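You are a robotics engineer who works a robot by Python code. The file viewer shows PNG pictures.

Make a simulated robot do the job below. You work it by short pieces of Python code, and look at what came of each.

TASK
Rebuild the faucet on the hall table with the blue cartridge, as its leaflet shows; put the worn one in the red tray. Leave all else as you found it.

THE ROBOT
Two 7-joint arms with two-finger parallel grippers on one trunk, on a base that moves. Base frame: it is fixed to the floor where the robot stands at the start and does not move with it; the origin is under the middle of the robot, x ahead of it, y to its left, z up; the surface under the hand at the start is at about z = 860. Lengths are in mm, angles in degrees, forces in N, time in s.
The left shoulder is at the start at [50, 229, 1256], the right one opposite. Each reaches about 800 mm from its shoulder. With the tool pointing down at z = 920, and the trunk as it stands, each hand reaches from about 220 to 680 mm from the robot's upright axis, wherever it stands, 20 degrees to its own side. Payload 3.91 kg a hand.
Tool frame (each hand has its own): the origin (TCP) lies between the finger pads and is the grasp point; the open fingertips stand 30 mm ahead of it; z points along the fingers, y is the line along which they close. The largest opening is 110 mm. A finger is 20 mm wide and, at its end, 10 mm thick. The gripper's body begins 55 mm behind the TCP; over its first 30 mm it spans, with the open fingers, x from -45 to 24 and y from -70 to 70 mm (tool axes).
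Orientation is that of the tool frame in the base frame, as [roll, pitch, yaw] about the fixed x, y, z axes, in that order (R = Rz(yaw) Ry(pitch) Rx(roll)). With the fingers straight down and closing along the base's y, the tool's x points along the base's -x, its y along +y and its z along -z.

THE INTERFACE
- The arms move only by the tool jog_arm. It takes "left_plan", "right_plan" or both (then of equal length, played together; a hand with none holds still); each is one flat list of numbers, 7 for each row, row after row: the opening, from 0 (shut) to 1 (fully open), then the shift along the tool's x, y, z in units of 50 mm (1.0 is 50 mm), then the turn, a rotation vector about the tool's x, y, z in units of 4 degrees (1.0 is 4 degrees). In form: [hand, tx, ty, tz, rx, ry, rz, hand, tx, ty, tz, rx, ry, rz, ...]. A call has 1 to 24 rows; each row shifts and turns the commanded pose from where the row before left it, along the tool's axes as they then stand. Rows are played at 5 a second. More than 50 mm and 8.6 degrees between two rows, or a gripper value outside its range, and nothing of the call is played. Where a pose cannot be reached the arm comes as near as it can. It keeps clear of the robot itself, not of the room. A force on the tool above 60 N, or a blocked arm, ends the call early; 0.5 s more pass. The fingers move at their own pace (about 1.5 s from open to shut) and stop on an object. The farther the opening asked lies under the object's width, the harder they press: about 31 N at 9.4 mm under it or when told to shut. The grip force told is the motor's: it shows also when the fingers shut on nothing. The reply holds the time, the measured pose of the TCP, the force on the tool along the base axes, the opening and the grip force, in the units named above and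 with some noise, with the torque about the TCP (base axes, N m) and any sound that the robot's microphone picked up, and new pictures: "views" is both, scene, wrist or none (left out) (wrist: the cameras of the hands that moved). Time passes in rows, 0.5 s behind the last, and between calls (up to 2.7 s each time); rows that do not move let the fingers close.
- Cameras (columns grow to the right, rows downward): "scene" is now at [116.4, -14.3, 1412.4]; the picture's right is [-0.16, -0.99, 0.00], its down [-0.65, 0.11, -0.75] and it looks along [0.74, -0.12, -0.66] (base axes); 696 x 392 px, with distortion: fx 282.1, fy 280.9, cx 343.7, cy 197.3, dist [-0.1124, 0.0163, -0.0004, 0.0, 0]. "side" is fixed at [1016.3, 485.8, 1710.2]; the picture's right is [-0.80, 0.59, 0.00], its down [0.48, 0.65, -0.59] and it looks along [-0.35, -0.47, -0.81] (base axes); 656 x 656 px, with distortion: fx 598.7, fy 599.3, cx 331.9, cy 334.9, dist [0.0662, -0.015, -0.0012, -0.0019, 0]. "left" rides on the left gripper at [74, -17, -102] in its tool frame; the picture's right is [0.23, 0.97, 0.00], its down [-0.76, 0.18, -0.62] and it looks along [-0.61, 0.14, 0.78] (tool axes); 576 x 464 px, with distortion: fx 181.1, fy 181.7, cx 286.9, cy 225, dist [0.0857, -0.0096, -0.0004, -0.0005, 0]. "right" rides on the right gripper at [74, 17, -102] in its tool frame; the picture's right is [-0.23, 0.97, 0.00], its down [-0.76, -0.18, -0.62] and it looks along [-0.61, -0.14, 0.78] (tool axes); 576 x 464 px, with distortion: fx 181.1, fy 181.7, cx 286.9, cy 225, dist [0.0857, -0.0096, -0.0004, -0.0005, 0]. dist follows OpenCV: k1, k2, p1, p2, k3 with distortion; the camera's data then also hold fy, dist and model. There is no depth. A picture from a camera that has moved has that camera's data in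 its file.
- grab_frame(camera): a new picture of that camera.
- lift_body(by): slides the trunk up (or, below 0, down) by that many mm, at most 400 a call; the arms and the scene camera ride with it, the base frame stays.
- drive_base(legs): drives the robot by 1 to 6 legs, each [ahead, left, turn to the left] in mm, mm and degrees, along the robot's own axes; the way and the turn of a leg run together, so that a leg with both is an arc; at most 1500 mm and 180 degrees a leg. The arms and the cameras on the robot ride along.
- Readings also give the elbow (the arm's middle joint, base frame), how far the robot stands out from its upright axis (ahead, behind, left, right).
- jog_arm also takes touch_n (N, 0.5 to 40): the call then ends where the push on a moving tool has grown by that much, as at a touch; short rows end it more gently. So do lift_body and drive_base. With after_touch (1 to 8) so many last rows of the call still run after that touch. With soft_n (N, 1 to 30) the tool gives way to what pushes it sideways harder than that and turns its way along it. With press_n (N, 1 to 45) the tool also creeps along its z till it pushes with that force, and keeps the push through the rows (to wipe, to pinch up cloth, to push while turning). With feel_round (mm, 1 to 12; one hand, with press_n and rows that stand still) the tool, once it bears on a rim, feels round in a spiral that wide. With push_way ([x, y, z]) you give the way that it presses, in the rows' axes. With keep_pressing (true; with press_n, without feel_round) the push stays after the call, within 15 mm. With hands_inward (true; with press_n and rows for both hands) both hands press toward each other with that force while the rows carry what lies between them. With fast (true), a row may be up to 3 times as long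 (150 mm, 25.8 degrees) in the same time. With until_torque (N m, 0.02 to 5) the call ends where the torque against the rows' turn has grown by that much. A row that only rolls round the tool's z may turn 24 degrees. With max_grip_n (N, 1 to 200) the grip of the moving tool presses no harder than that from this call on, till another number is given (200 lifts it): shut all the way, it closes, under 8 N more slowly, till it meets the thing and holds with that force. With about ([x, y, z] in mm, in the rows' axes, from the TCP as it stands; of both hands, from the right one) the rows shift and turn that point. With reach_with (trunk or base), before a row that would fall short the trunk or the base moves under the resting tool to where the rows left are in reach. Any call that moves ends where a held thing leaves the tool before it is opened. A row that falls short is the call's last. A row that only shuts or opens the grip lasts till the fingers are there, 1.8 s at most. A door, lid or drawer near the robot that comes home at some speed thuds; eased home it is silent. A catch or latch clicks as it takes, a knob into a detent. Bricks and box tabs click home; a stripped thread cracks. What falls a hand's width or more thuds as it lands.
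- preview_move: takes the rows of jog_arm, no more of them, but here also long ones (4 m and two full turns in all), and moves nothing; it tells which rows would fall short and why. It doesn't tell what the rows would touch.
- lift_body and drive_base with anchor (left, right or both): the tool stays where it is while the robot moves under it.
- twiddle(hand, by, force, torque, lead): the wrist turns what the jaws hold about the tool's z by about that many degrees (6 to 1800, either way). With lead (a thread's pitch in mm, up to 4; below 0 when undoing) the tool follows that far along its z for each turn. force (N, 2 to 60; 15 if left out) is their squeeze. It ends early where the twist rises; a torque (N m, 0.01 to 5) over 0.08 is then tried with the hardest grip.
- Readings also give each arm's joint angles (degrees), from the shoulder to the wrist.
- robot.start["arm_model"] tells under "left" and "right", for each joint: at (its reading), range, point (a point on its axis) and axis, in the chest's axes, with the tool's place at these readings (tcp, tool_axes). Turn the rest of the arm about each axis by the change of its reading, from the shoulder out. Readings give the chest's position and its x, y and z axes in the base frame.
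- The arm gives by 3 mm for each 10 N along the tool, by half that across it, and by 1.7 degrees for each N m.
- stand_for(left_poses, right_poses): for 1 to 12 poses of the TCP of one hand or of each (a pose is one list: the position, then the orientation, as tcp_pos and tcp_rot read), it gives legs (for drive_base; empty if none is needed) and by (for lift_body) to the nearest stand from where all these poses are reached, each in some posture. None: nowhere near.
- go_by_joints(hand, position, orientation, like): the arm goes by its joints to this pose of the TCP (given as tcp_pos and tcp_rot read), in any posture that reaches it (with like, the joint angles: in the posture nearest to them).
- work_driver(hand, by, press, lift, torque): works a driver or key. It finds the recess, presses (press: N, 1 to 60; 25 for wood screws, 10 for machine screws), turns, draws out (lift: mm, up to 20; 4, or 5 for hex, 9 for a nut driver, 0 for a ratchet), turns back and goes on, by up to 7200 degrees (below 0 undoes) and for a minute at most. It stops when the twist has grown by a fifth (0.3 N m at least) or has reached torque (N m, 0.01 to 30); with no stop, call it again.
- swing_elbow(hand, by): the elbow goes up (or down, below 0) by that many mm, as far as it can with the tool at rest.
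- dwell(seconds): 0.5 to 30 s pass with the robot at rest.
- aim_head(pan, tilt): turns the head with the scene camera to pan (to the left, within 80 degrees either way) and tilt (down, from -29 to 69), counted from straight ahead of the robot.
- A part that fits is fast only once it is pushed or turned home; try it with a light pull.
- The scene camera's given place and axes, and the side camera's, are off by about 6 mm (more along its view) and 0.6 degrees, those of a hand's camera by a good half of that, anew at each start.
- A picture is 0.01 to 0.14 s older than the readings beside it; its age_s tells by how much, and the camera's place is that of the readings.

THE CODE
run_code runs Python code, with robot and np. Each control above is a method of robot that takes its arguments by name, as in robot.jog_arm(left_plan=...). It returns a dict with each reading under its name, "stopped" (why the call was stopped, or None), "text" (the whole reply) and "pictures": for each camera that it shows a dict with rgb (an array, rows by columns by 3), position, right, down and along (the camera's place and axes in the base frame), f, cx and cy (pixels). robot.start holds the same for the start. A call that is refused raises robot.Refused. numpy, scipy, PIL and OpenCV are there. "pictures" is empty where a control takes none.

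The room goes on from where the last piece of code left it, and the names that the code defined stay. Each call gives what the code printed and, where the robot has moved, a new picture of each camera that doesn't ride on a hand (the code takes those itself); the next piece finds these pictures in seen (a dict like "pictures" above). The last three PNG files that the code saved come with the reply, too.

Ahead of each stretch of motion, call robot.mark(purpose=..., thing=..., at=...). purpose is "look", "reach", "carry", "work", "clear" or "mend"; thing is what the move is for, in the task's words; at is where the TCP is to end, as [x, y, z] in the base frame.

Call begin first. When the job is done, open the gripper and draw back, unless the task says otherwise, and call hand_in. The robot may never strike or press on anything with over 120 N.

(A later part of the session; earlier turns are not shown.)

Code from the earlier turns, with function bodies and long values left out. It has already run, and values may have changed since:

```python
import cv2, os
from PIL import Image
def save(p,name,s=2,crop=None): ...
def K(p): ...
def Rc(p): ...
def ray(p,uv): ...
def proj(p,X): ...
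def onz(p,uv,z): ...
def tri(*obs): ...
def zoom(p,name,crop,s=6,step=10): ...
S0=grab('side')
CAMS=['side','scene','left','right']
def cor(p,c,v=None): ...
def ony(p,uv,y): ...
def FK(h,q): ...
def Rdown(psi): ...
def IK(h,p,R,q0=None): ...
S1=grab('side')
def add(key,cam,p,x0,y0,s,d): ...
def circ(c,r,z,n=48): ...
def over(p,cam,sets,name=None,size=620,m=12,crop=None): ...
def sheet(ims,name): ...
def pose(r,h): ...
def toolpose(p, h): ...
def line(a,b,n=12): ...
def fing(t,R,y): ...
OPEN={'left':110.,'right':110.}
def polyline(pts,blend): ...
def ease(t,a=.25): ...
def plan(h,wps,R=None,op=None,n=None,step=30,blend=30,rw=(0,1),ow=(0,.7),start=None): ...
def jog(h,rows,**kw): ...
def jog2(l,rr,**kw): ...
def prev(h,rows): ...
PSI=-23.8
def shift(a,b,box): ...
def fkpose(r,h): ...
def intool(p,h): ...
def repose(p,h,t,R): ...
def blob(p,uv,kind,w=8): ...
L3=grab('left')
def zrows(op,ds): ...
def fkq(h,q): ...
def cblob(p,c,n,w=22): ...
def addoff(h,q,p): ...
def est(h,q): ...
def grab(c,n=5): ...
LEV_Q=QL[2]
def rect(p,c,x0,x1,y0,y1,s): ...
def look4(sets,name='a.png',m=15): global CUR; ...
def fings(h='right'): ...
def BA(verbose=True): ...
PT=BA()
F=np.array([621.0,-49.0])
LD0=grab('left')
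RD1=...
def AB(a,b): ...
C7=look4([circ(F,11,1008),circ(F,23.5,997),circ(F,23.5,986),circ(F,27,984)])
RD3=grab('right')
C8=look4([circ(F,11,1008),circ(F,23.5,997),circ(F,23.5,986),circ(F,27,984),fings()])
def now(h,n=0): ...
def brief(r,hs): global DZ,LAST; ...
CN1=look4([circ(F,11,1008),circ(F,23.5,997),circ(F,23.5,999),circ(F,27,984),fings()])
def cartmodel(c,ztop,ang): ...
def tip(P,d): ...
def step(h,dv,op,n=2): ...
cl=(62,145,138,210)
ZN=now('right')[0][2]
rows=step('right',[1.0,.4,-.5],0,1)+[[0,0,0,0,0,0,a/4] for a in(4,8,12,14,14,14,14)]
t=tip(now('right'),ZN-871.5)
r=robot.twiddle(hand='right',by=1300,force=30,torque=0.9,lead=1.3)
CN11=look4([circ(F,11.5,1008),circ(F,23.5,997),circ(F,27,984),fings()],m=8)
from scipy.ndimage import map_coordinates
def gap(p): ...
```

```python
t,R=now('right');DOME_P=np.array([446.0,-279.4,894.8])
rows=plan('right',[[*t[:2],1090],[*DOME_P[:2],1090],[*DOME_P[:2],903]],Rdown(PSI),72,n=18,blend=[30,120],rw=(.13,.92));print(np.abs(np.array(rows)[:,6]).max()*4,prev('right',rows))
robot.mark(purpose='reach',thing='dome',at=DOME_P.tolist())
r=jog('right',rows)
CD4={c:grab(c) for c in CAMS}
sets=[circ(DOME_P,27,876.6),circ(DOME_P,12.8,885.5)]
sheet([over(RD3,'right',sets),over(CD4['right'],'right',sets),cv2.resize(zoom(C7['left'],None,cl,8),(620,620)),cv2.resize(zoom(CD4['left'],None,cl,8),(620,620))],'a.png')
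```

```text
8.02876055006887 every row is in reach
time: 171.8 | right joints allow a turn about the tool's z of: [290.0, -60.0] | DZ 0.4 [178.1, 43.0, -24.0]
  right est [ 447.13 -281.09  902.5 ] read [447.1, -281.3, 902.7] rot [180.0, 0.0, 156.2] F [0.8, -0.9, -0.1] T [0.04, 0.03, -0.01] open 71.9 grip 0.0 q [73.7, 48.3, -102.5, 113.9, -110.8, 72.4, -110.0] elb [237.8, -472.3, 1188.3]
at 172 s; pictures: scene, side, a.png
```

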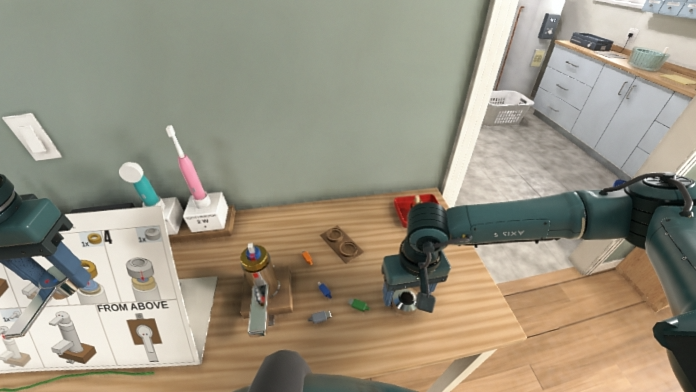

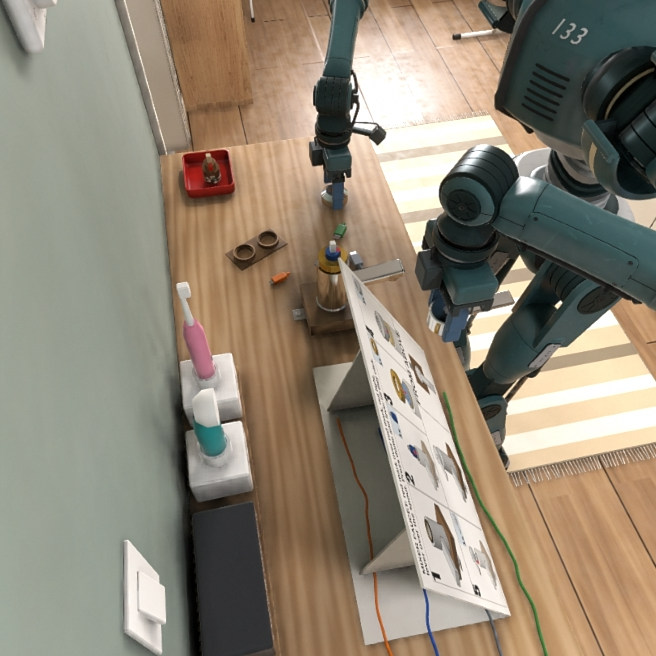

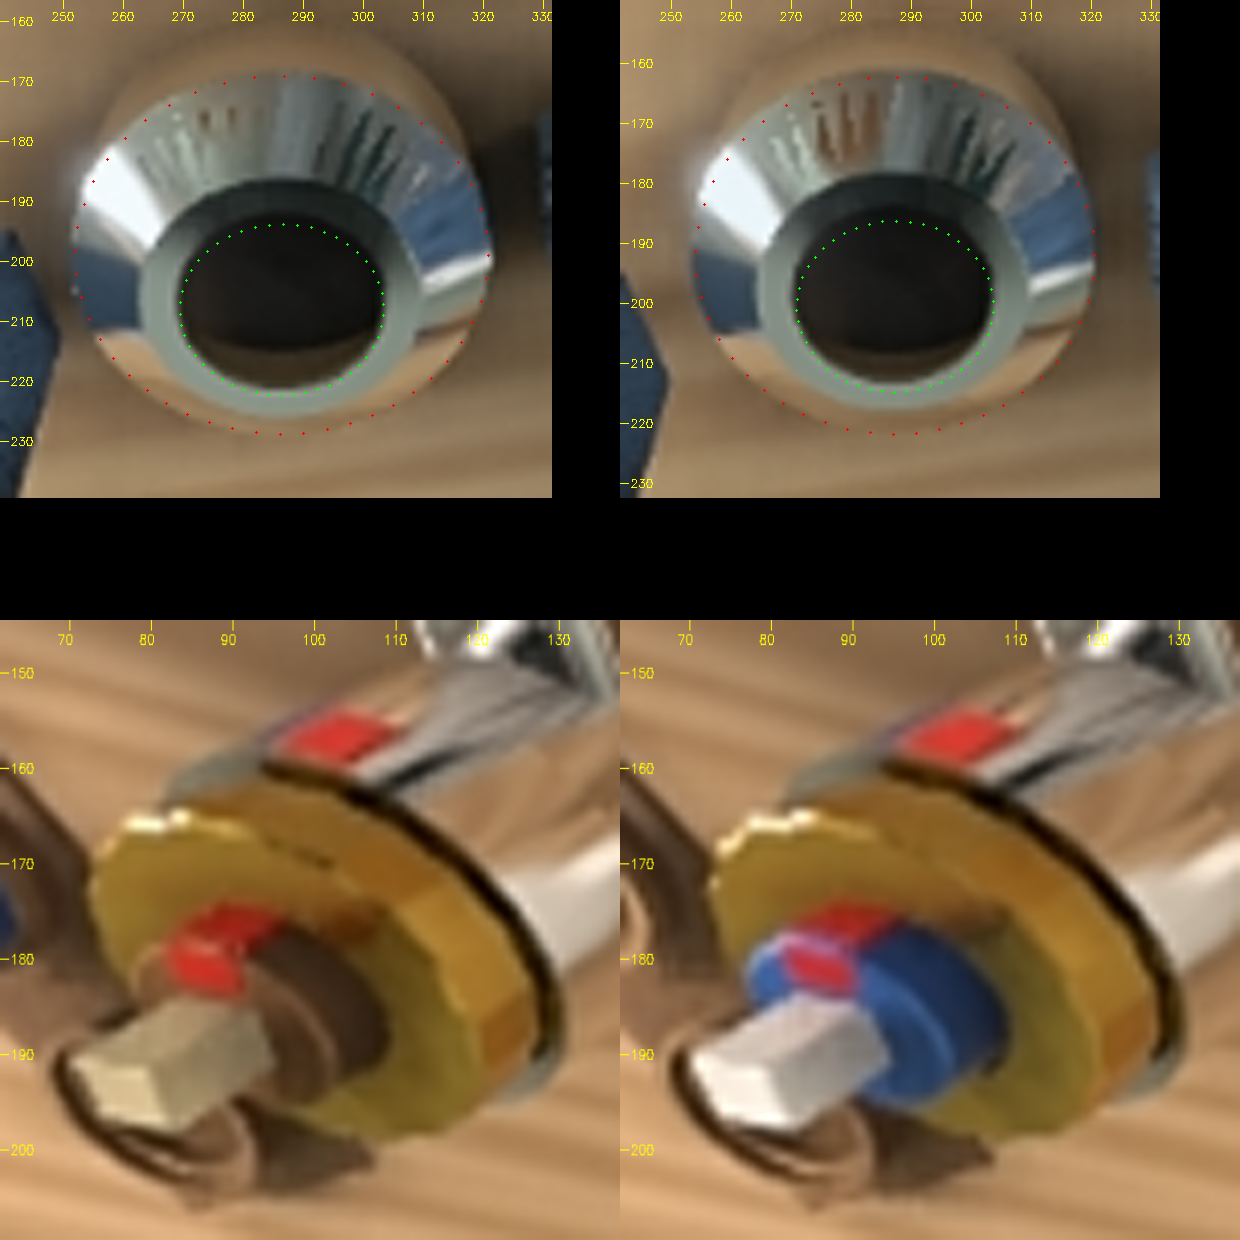

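```python
robot.mark(purpose='reach',thing='dome',at=DOME_P.tolist())
rows=step('right',[-1.0,1.1,-7.3],60,2);rows=[[66/110]+rows[0][1:],rows[1]]
r=jog('right',rows+zrows(0,[0]));ZD=now('right')[0][2]
assert abs(r['right_opening']-53.9)<1.5
t,R=now('right')
rows=plan('right',[[*t[:2],1095],[*F,1095],[*F,1068]],Rdown(PSI),0,step=40,blend=[120,25]);print(len(rows),prev('right',rows))
robot.mark(purpose='carry',thing='dome',at=[*F,1019])
r=jog('right',rows)
t=tip(now('right'),ZD-876.6);print(t)
CD5=look4([circ(F,23.5,997),circ(t,27,t[2]),circ(t,12.8,t[2]+8),circ(F,27,984)],m=8)
print(shift(RD1,CD5['right'],(262,184,312,226)))
sheet([zoom(RD1,None,(240,140,340,240),6),zoom(CD5['right'],None,(240,140,340,240),6)],'b.png')
```

```text
time: 173.4 | right joints allow a turn about the tool's z of: [320.0, -60.0] | DZ 0.4 [178.1, 43.0, -24.0]
  right est [ 445.44 -277.61  895.13] read [446.2, -276.7, 894.8] rot [180.0, 0.0, 156.2] F [-0.2, -0.2, -0.7] T [-0.01, -0.01, 0.0] open 53.8 grip 30.7 q [72.8, 47.8, -102.9, 113.7, -111.9, 71.8, -109.3] elb [238.3, -472.1, 1187.8]
16 every row is in reach
time: 176.9 | right joints allow a turn about the tool's z of: [270.0, -70.0] | DZ -4.1 [178.1, 43.0, -24.0]
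  right est [ 621.34  -48.3  1068.45] read [620.8, -49.1, 1069.0] rot [180.0, 0.0, 156.2] F [0.5, 0.1, -0.4] T [-0.01, -0.01, 0.0] open 53.8 grip 30.8 q [92.4, -3.0, -91.7, 75.2, -87.4, 88.8, -102.0] elb [432.4, -278.8, 1265.2]
[ 621.39  -48.32 1049.93]
[0.46 0.6 ]
at 177 s; pictures: scene, side, a.png, b.png
```

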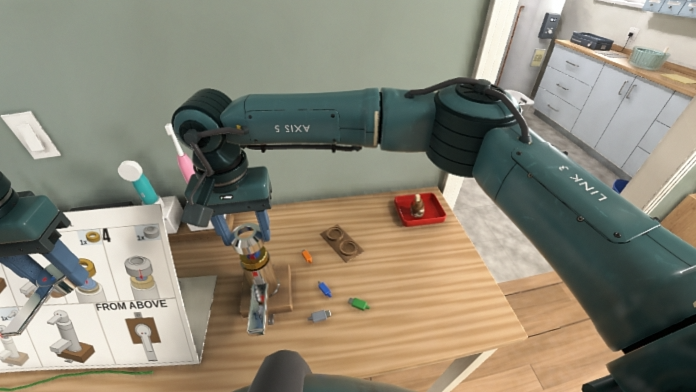

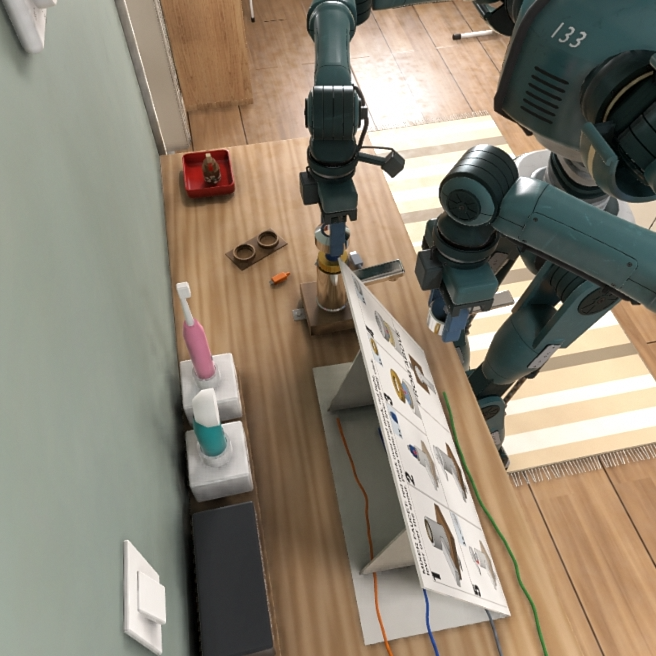

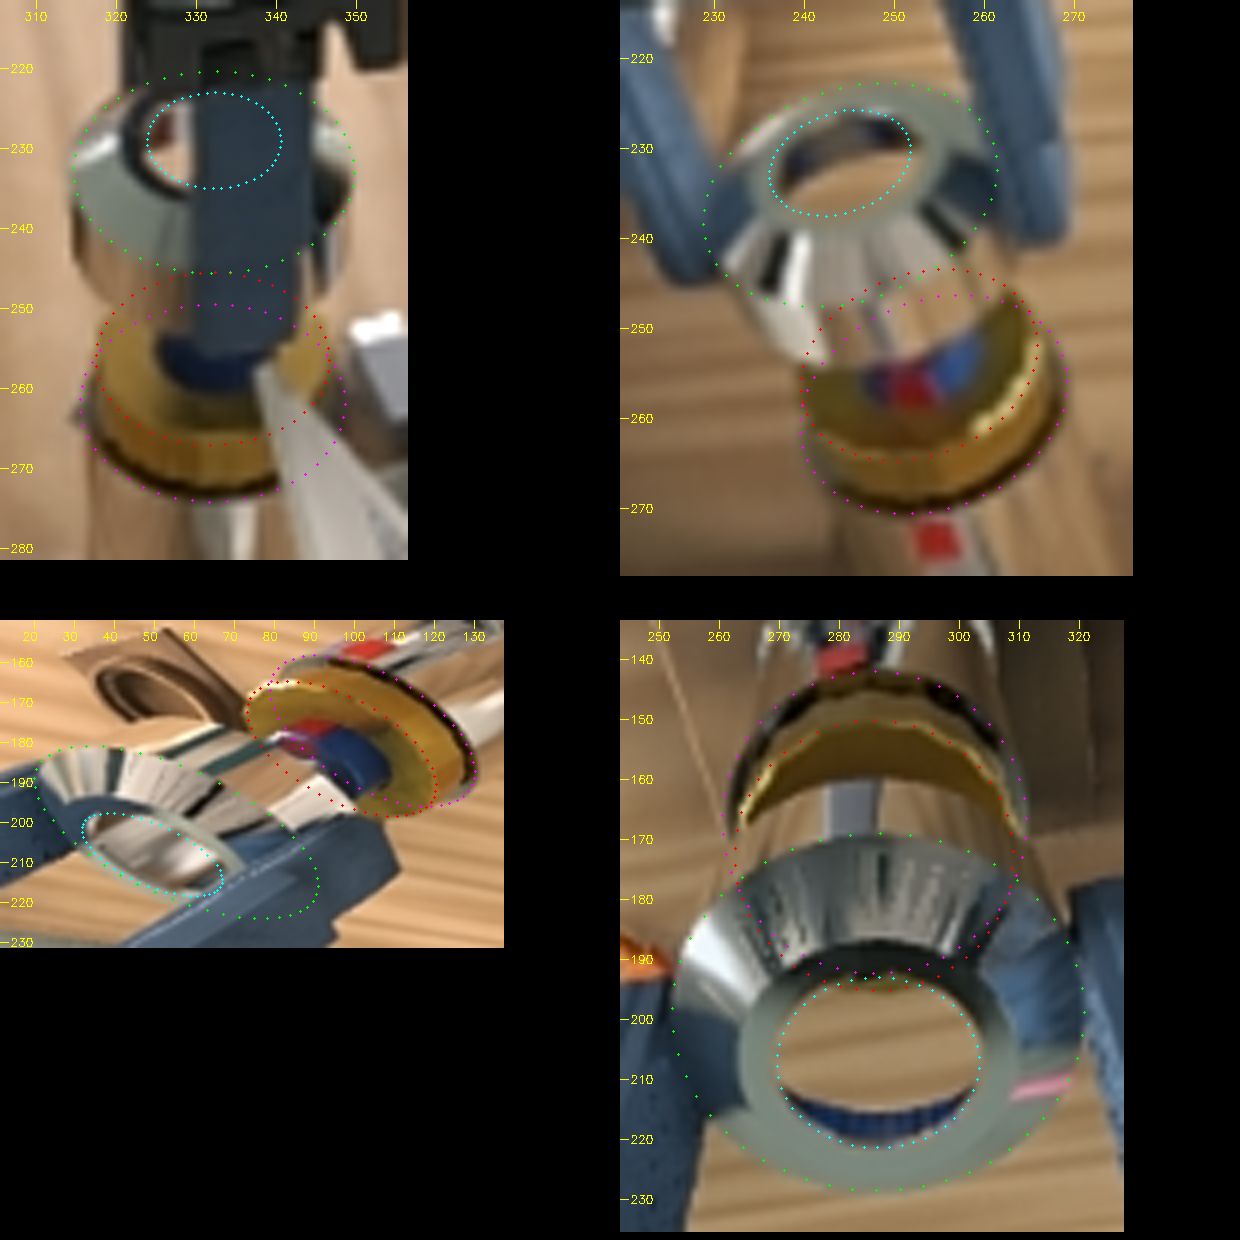

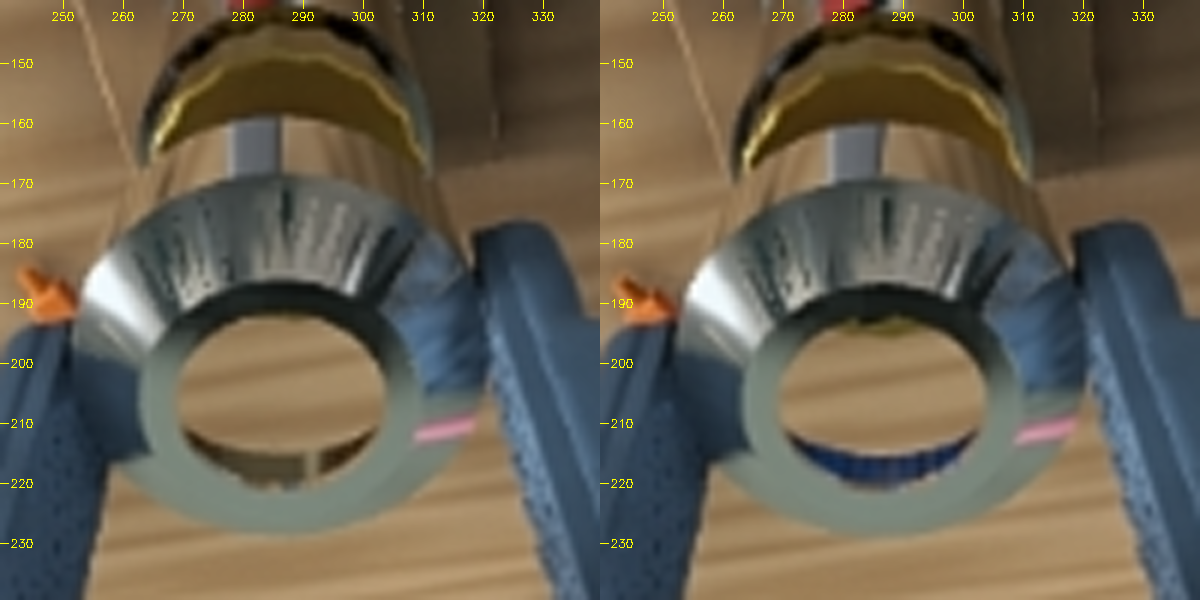

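```python
r=jog('right',zrows(0,[5]*7+[3,3,2,2,2,2,2,2]),touch_n=5)
t=tip(now('right'),ZD-876.6);print(t)
CD6=look4([circ(F,11.5,1008),circ(F,27,1000.8),circ(F,27,984)],m=8)
```

```text
time: 180.5 | right joints allow a turn about the tool's z of: [270.0, -70.0] | heard: snap | stopped in row 15 (right hand): the force on the tool changed by as much as was asked; the commanded pose now lies on the row's line, as far along as the tool got | DZ -4.1 [178.1, 43.1, -24.0]
  right est [ 620.    -47.86 1020.08] read [620.3, -48.5, 1020.9] rot [179.9, 0.0, 156.2] F [0.0, 3.8, 0.5] T [-0.16, 0.01, -0.04] open 53.8 grip 30.8 q [87.9, -3.1, -95.1, 75.0, -90.7, 84.5, -102.0] elb [430.6, -281.8, 1238.3]
[ 620.02  -47.82 1001.55]
at 180 s; pictures: scene, side, a.png
```

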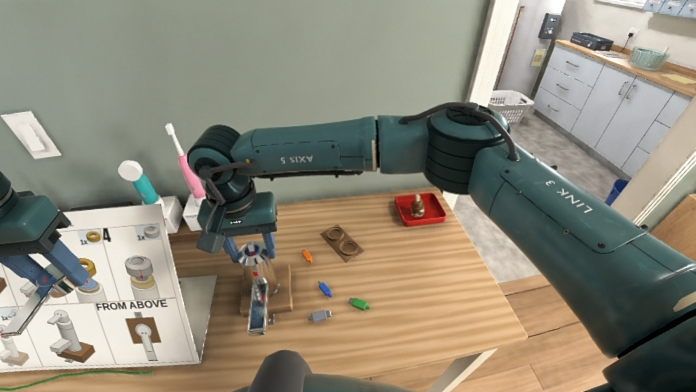

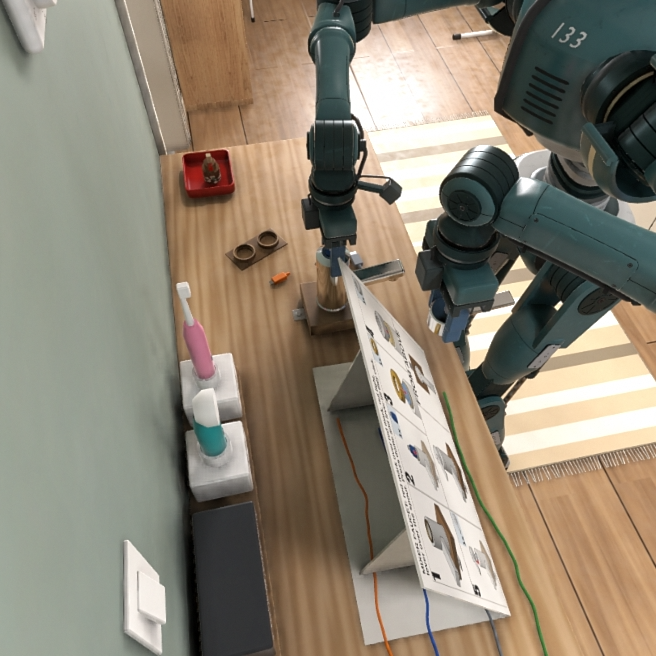

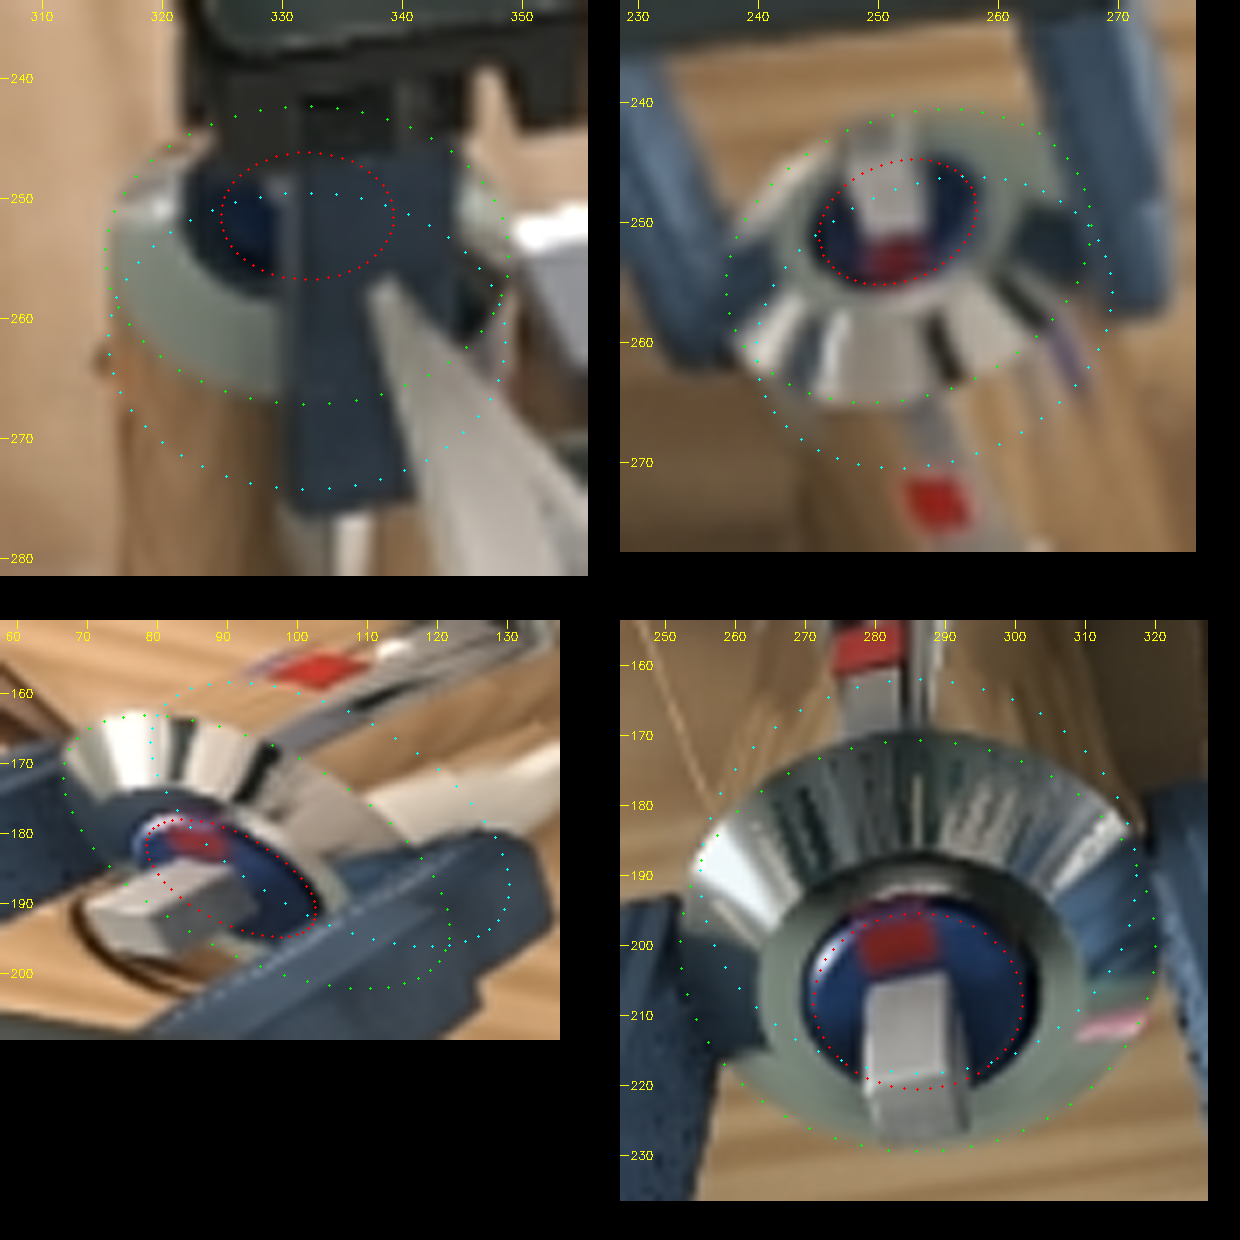

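```python
robot.mark(purpose='work',thing='dome',at=[*F,1020.5])
r=jog('right',zrows(0,[-.6,-.6,0,0,0]))
CD7={c:grab(c) for c in CAMS};print(shift(CD6['left'],CD7['left'],(68,160,110,176)),shift(LD0,CD7['left'],(68,160,110,176)),shift(LD0,CD7['left'],(94,150,114,161)))
```

```text
time: 181.5 | left_mean force: [-0.26, -0.47, -0.76] | right_mean force: [0.79, 3.93, -3.61] | right joints allow a turn about the tool's z of: [270.0, -70.0] | DZ -4.1 [178.1, 43.0, -24.0]
  right est [ 620.38  -48.03 1020.77] read [620.3, -48.5, 1020.9] rot [179.9, 0.0, 156.2] F [0.2, 3.3, -3.1] T [-0.03, 0.0, -0.03] open 53.8 grip 31.1 q [88.0, -3.1, -95.1, 75.0, -90.7, 84.5, -101.9] elb [430.6, -281.8, 1238.3]
[-0.16 -0.16] [-0.06 -0.13] [ 0.25 -0.06]
at 182 s; pictures: scene, side
```

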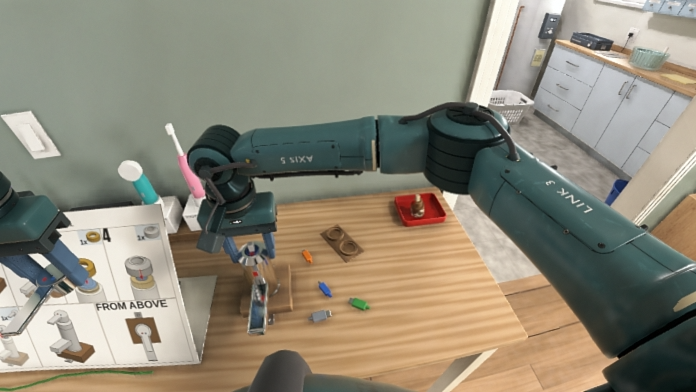

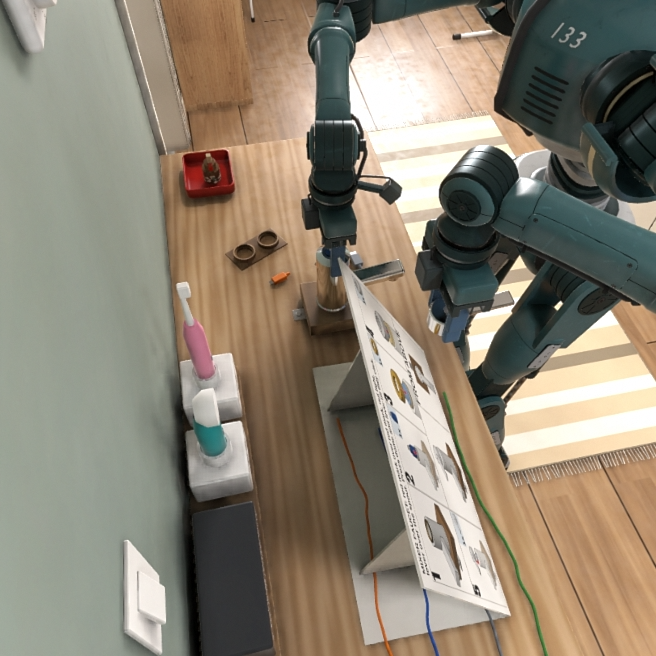

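```python
RP=AB(480,-40)
robot.mark(purpose='clear',thing='dome',at=[*RP,1140])
r=jog('right',zrows(76,[0]))
LEV_P=est('left',LEV_Q);print(LEV_P[0],tip(LEV_P,25))
t,R=now('right')
rr=plan('right',[[*t[:2],1105],[*RP,1140]],Rdown(PSI),110,n=13,blend=40,ow=(.3,1));rr+=zrows(110,[0]*4)
l=zrows(0,[0]*3)+plan('left',[[590,20,1120],[*LEV_P[0][:2],1105],[*LEV_P[0][:2],1074]],Rdown(PSI),0,n=14,blend=[60,20])
print(robot.preview_move(left_plan=np.ravel(l).tolist(),right_plan=np.ravel(rr).tolist())['text'])
robot.mark(purpose='carry',thing='faucet lever',at=LEV_P[0].tolist())
r=jog2(l,rr)
print(tip(now('left'),33))
t=now('left')[0]
CL0=look4([circ(F,4.5,1026),circ(F,27,1000.8),circ(t,22,t[2]-33.5),circ(t,22,t[2]-9)],m=8)
print(shift(L3,CL0['left'],(272,194,304,212)))
```

```text
time: 182.7 | left_mean force: [-0.03, 0.05, -1.11] | right_mean force: [0.13, 0.39, 0.15] | right joints allow a turn about the tool's z of: [270.0, -70.0] | DZ -4.1 [178.1, 43.0, -24.0]
  right est [ 620.47  -48.74 1020.69] read [621.2, -49.5, 1021.0] rot [179.9, 0.0, 156.2] F [0.2, -0.5, 0.8] T [0.03, -0.01, -0.01] open 76.2 grip 0.0 q [88.0, -3.0, -95.1, 75.1, -90.8, 84.5, -101.9] elb [430.6, -281.8, 1238.3]
[ 622.31  -49.81 1043.23] [ 622.48  -49.83 1018.24]
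every row is in reach
time: 186.4 | left joints allow a turn about the tool's z of: [60.0, -300.0] | right joints allow a turn about the tool's z of: [290.0, -70.0] | DZ -4.3 [178.1, 43.0, -24.0]
  left est [ 621.99  -50.68 1073.26] read [623.2, -49.5, 1073.1] rot [-180.0, 0.2, 156.1] F [-0.5, -0.5, -1.3] T [0.02, 0.0, 0.0] open 44.2 grip 31.1 q [107.5, 28.9, -109.4, 102.4, -77.1, 76.6, -110.6] elb [619.2, 242.9, 1330.3]
  right est [ 423.73 -232.34 1141.59] read [423.9, -232.7, 1142.3] rot [180.0, -0.1, 156.2] F [0.4, -0.2, -0.5] T [-0.01, 0.05, 0.03] open 110.3 grip 0.0 q [99.2, 47.3, -82.7, 127.7, -76.3, 97.2, -98.4] elb [248.6, -473.4, 1290.8]
[ 622.04  -50.67 1040.26]
[-0.16  0.12]
at 186 s; pictures: scene, side, a.png
```

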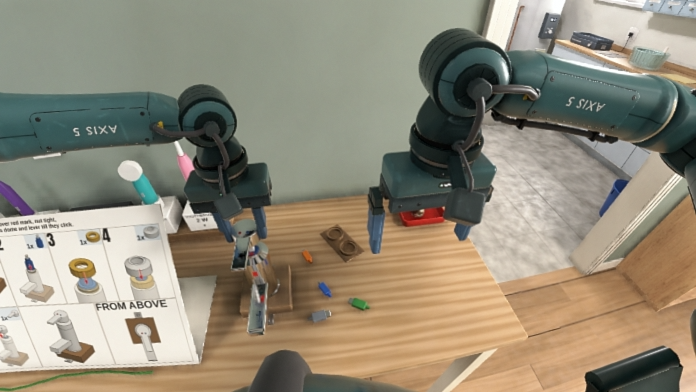

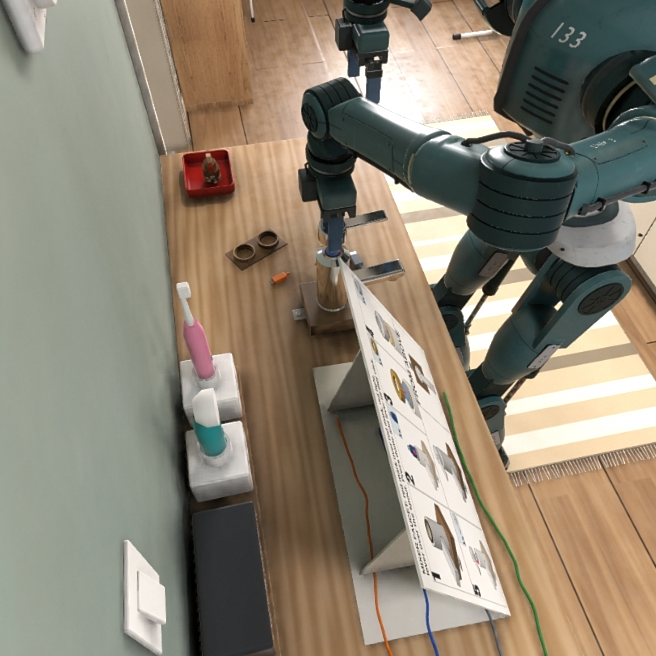

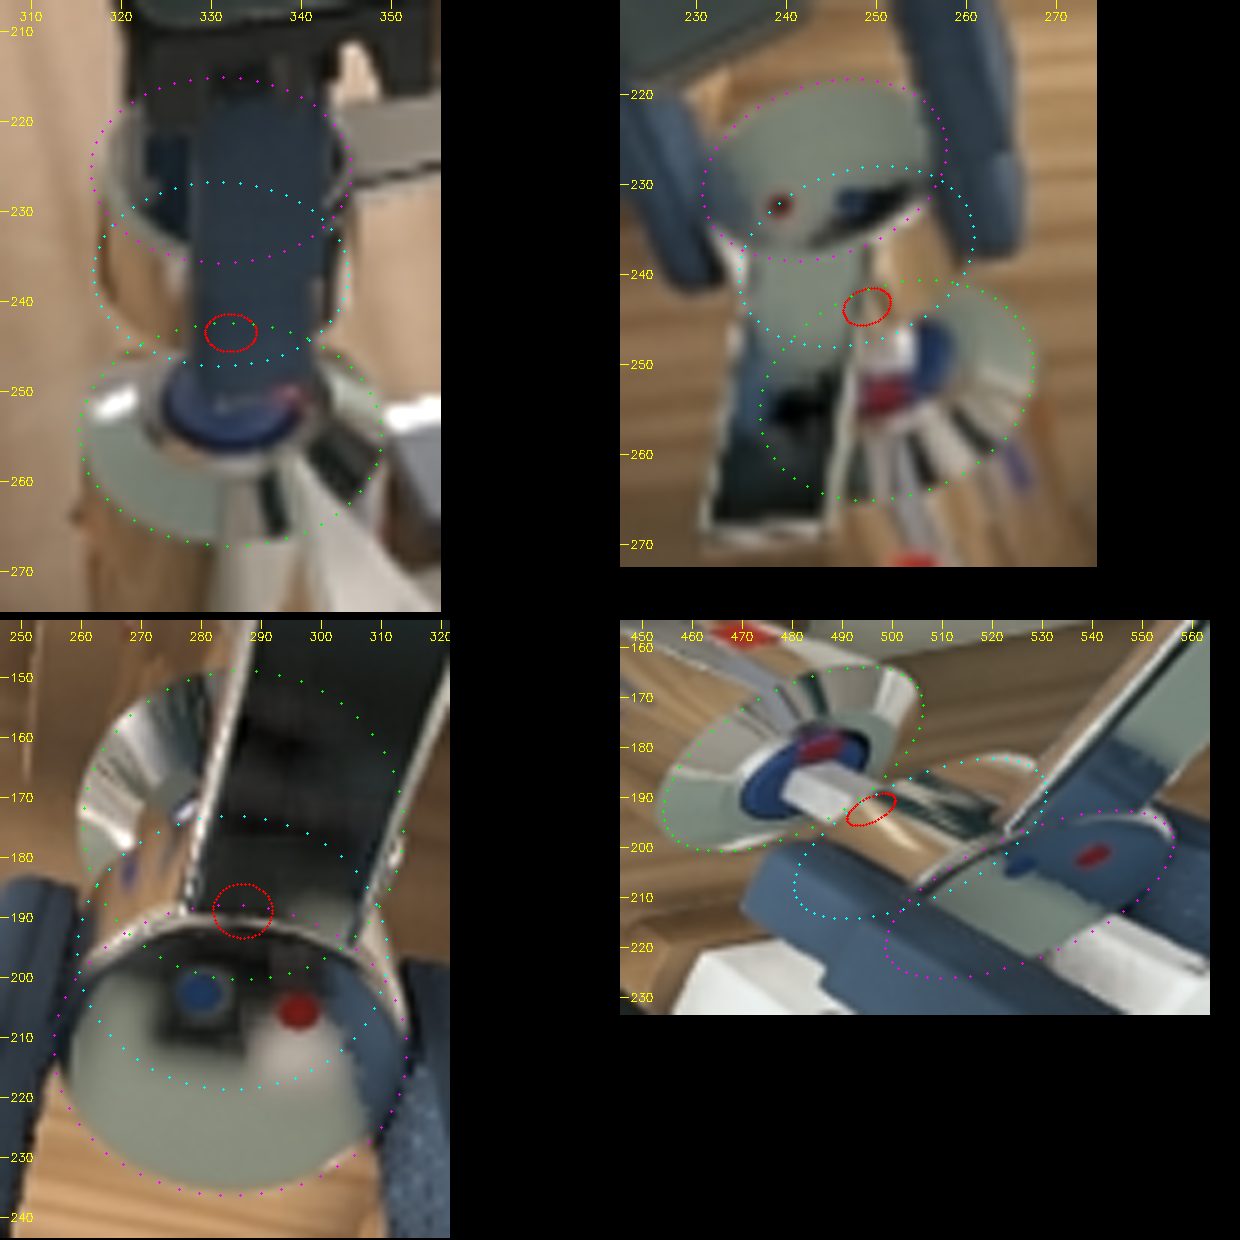

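```python
LEV_P=est('left',LEV_Q);AXL=tip(LEV_P,25)[:2];e=AXL-tip(now('left'),33)[:2];print(e)
r=jog('left',step('left',[*(e*.7),-11],0,2))
LEV_P=est('left',LEV_Q);AXL=tip(LEV_P,25)[:2];print(AXL-tip(now('left'),33)[:2])
CL1={c:grab(c) for c in CAMS}
for k,p in(('L3',L3),('CL0',CL0['left']),('CL1',CL1['left'])):
    print(k,p['tool'][0],[ (p['tool'][0]-(onz(cor(p,'left'),cblob(p,'left',n),PT[n][2])-PT[n]))[:2] for n in('orange','bplug')])
```

```text
[0.7  1.04]
time: 187.2 | left joints allow a turn about the tool's z of: [60.0, -300.0] | DZ -4.3 [178.1, 43.0, -24.0]
  left est [ 623.56  -49.4  1061.49] read [624.2, -48.1, 1062.0] rot [-179.9, 0.2, 156.1] F [0.2, -0.2, -0.2] T [-0.02, -0.04, 0.0] open 44.2 grip 30.7 q [106.3, 29.0, -110.1, 102.4, -78.4, 75.5, -110.4] elb [619.0, 244.2, 1324.4]
[-0.82 -0.13]
L3 [ 622.5  -50.  1042.6] [array([624.35, -51.51]), array([624.45, -50.17])]
CL0 [ 621.99  -50.68 1073.26] [array([624.52, -51.97]), array([625.28, -51.01])]
CL1 [ 623.56  -49.4  1061.49] [array([623.7 , -51.07]), array([625.41, -50.22])]
at 187 s; pictures: scene, side
```

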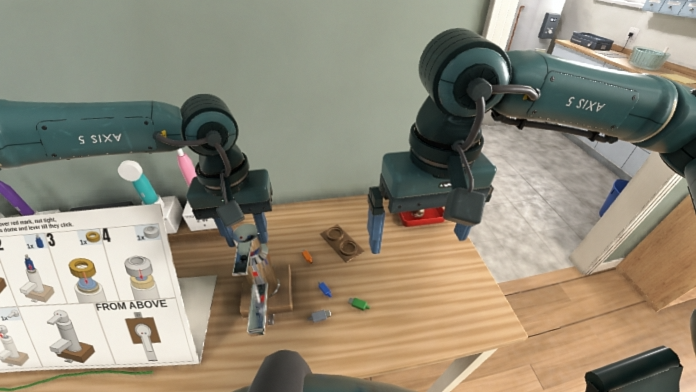

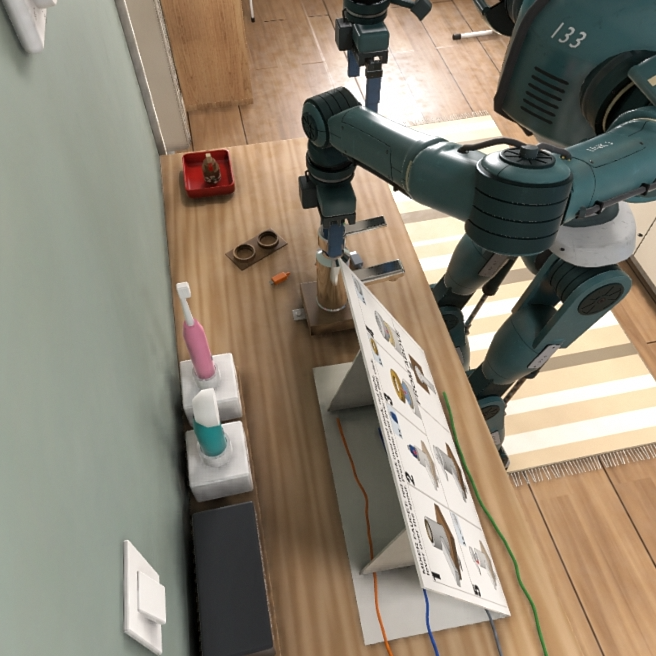

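```python
robot.mark(purpose='work',thing='faucet lever',at=LEV_P[0].tolist())
r=jog('left',zrows(0,[2]*11),touch_n=6)
CL2=look4([circ(F,27,1000.8),circ(F,22,1034.2),circ(F,22,1010)],m=10)
print(shift(L3,CL2['left'],(272,194,304,212)))
sheet([zoom(L3,None,(225,130,345,250),5),zoom(CL2['left'],None,(225,130,345,250),5)],'b.png')
```

```text
time: 190.2 | left joints allow a turn about the tool's z of: [60.0, -300.0] | heard: snap | stopped in row 11 (left hand): the force on the tool changed by as much as was asked; the commanded pose now lies on the row's line, as far along as the tool got | DZ -4.1 [178.1, 43.1, -24.0]
  left est [ 622.09  -49.51 1043.16] read [622.2, -48.7, 1045.2] rot [179.9, 0.3, 156.3] F [-0.8, 0.4, -1.0] T [-0.14, -0.04, 0.03] open 44.2 grip 31.1 q [105.1, 28.4, -112.0, 102.6, -80.0, 73.1, -109.7] elb [621.4, 240.2, 1317.6]
[-0.    0.07]
at 190 s; pictures: scene, side, a.png, b.png
```

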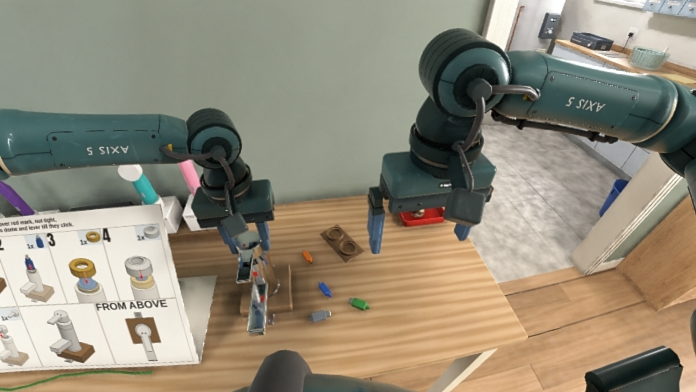

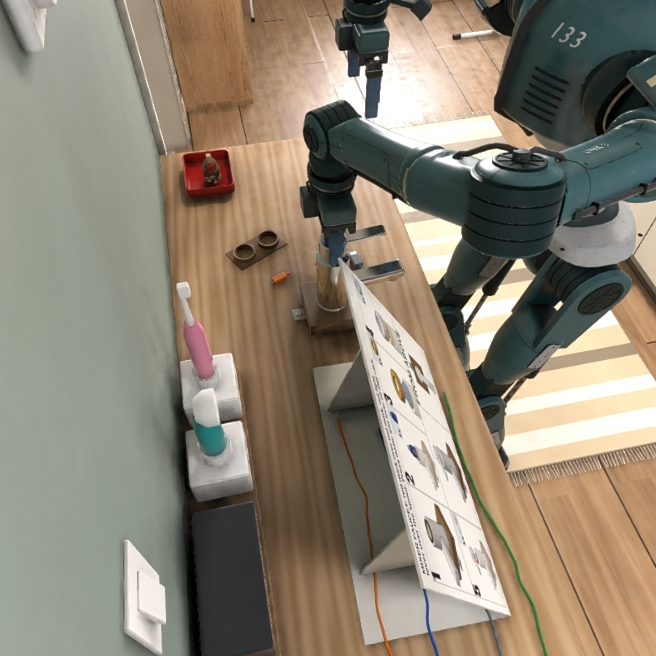

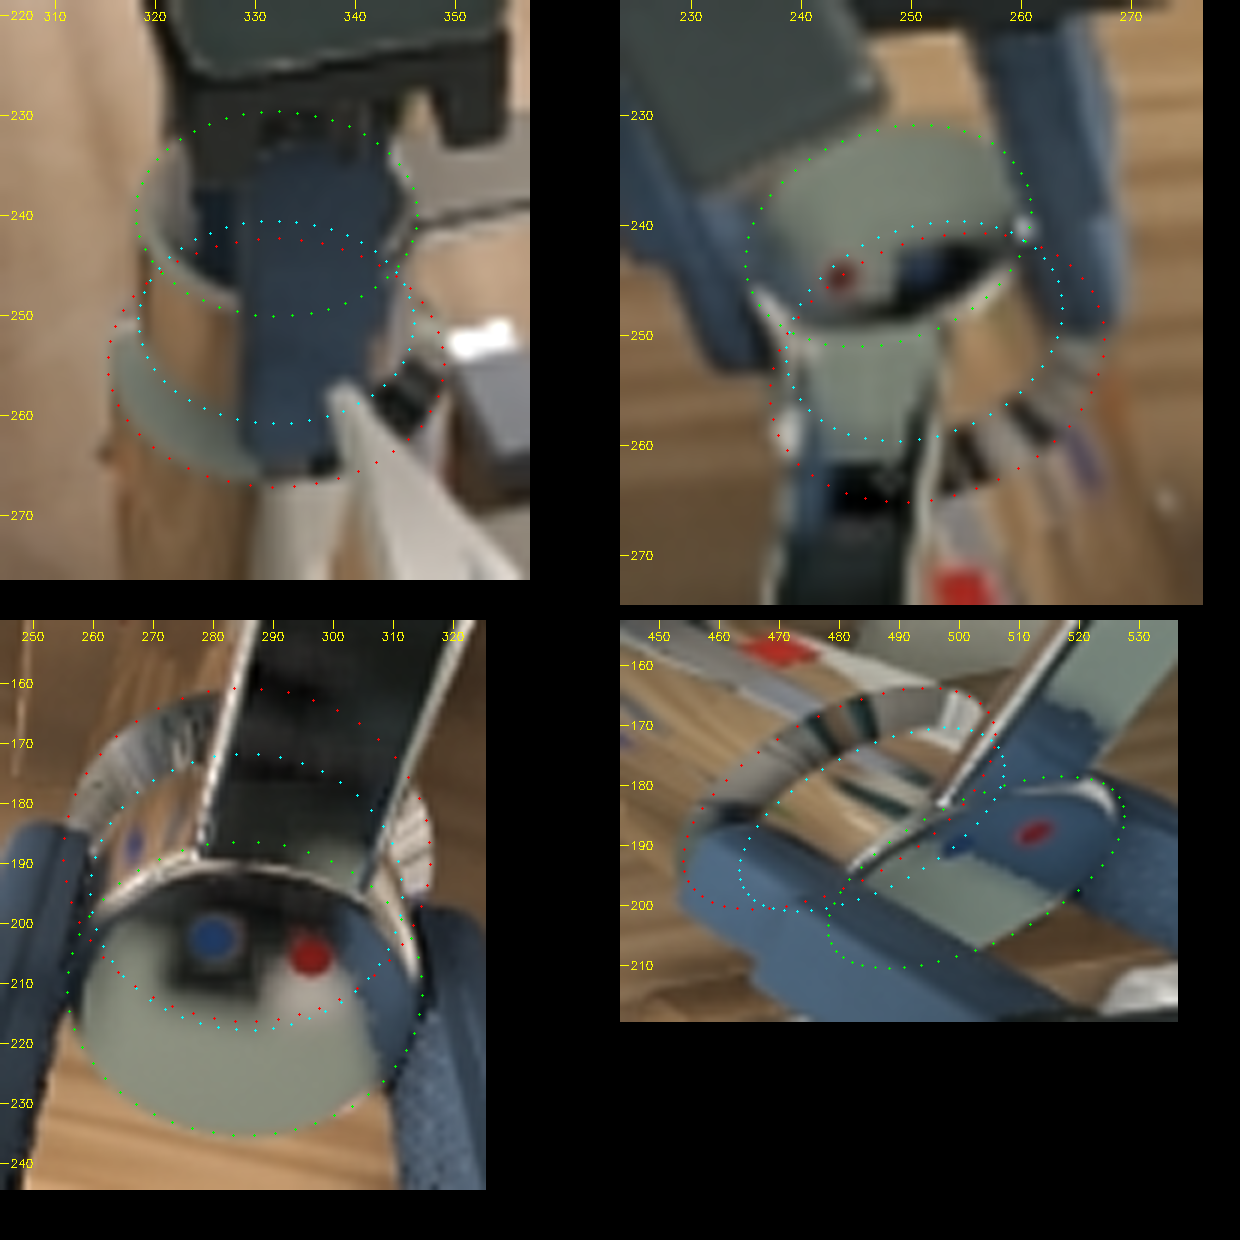

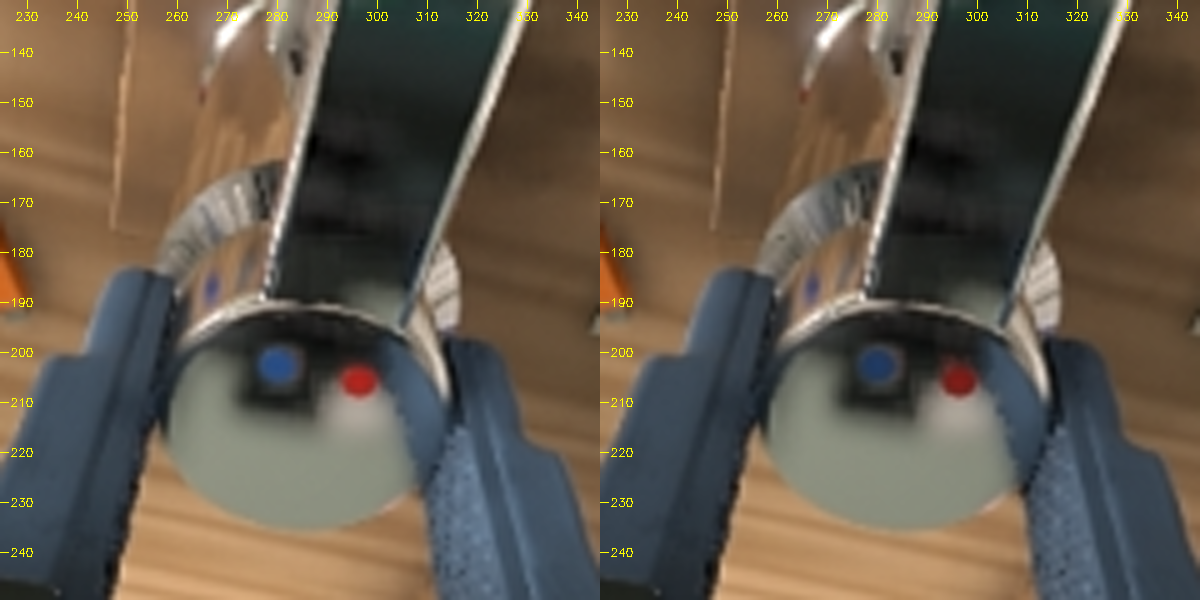

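```python
robot.mark(purpose='work',thing='faucet lever',at=(LEV_P[0]+[0,0,.5]).tolist())
r=jog('left',zrows(0,[-.6,-.6,0,0,0]))
CL3={c:grab(c) for c in CAMS};print(shift(CL2['right'],CL3['right'],(495,178,525,196)),shift(CL2['right'],CL3['right'],(455,150,485,165)))
```

```text
time: 191.3 | left_mean force: [-3.32, -1.29, -4.93] | right_mean force: [-0.32, -0.24, 0.27] | left joints allow a turn about the tool's z of: [60.0, -300.0] | DZ -4.1 [178.1, 43.0, -24.0]
  left est [ 622.19  -49.07 1043.35] read [622.2, -48.7, 1045.2] rot [180.0, 0.2, 156.3] F [-3.2, -1.4, -3.1] T [-0.04, -0.11, 0.02] open 44.2 grip 31.0 q [105.1, 28.5, -112.0, 102.6, -79.9, 73.1, -109.8] elb [621.4, 240.2, 1317.6]
[ 0.35 -0.09] [ 0.34 -0.15]
at 191 s; pictures: scene, side
```

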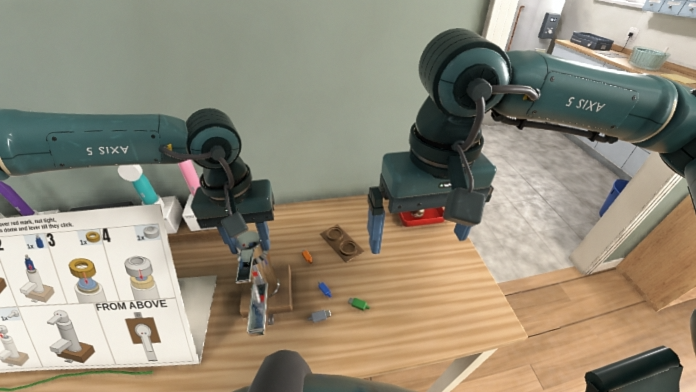

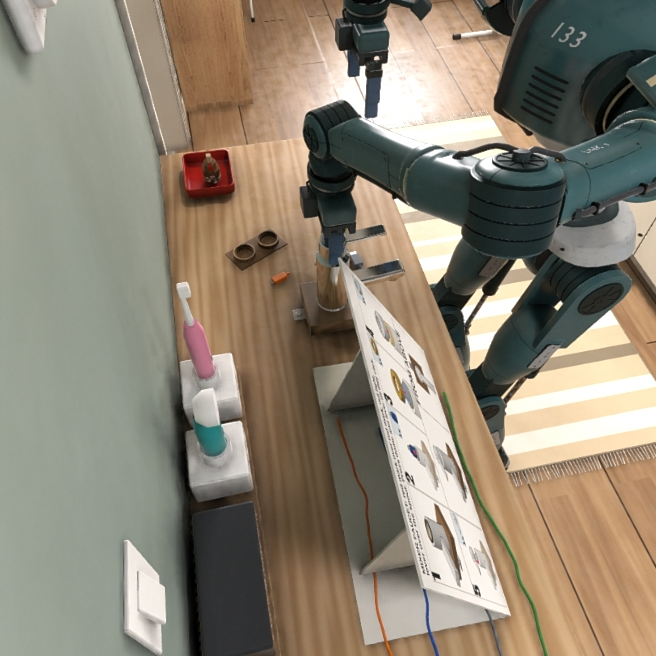

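```python
robot.mark(purpose='clear',thing='faucet lever',at=[575,0,1185])
r=jog('left',zrows(66,[0]));t=now('left')[0]
r=jog('left',plan('left',[[*t[:2],1120],[575,0,1185]],None,110,n=8,blend=30))
CE={c:grab(c) for c in CAMS}
print('lever',shift(S1,CE['side'],(350,218,392,245)),'leaflet',shift(S1,CE['side'],(380,380,480,580)))
Image.fromarray(np.hstack([S0['rgb'],np.clip(np.abs(CE['side']['rgb'].astype(int)-S1['rgb'])*3,0,255).astype(np.uint8)])).save('a.png')
sheet([zoom(S0,None,(170,130,420,350),3),zoom(CE['side'],None,(170,130,420,350),3)],'b.png');save(CE['right'],'c.png',3,(200,0,576,290))
```

```text
time: 192.5 | left_mean force: [-0.4, 0.12, -0.16] | right_mean force: [-0.19, 0.07, 0.09] | left joints allow a turn about the tool's z of: [60.0, -300.0] | heard: pop | DZ -4.0 [178.1, 43.0, -24.0]
  left est [ 622.4   -49.23 1043.99] read [622.2, -48.8, 1045.2] rot [179.9, 0.3, 156.3] F [0.0, -1.1, -0.8] T [-0.01, -0.01, -0.02] open 66.5 grip 0.0 q [105.1, 28.5, -111.9, 102.6, -80.0, 73.2, -109.7] elb [621.4, 240.2, 1317.6]
time: 194.6 | left joints allow a turn about the tool's z of: [70.0, -300.0] | heard: snap | DZ -4.4 [178.1, 43.0, -24.0]
  left est [ 574.15    0.76 1185.97] read [574.0, 1.9, 1187.6] rot [-180.0, 0.1, 156.2] F [0.4, 0.4, -0.2] T [-0.04, -0.01, -0.03] open 109.7 grip 0.1 q [120.9, 38.1, -101.6, 114.2, -64.9, 87.6, -106.8] elb [591.9, 299.8, 1378.5]
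lever [ 8.59 -1.65] leaflet [0.01 0.03]
at 195 s; pictures: scene, side, a.png, b.png, c.png
```

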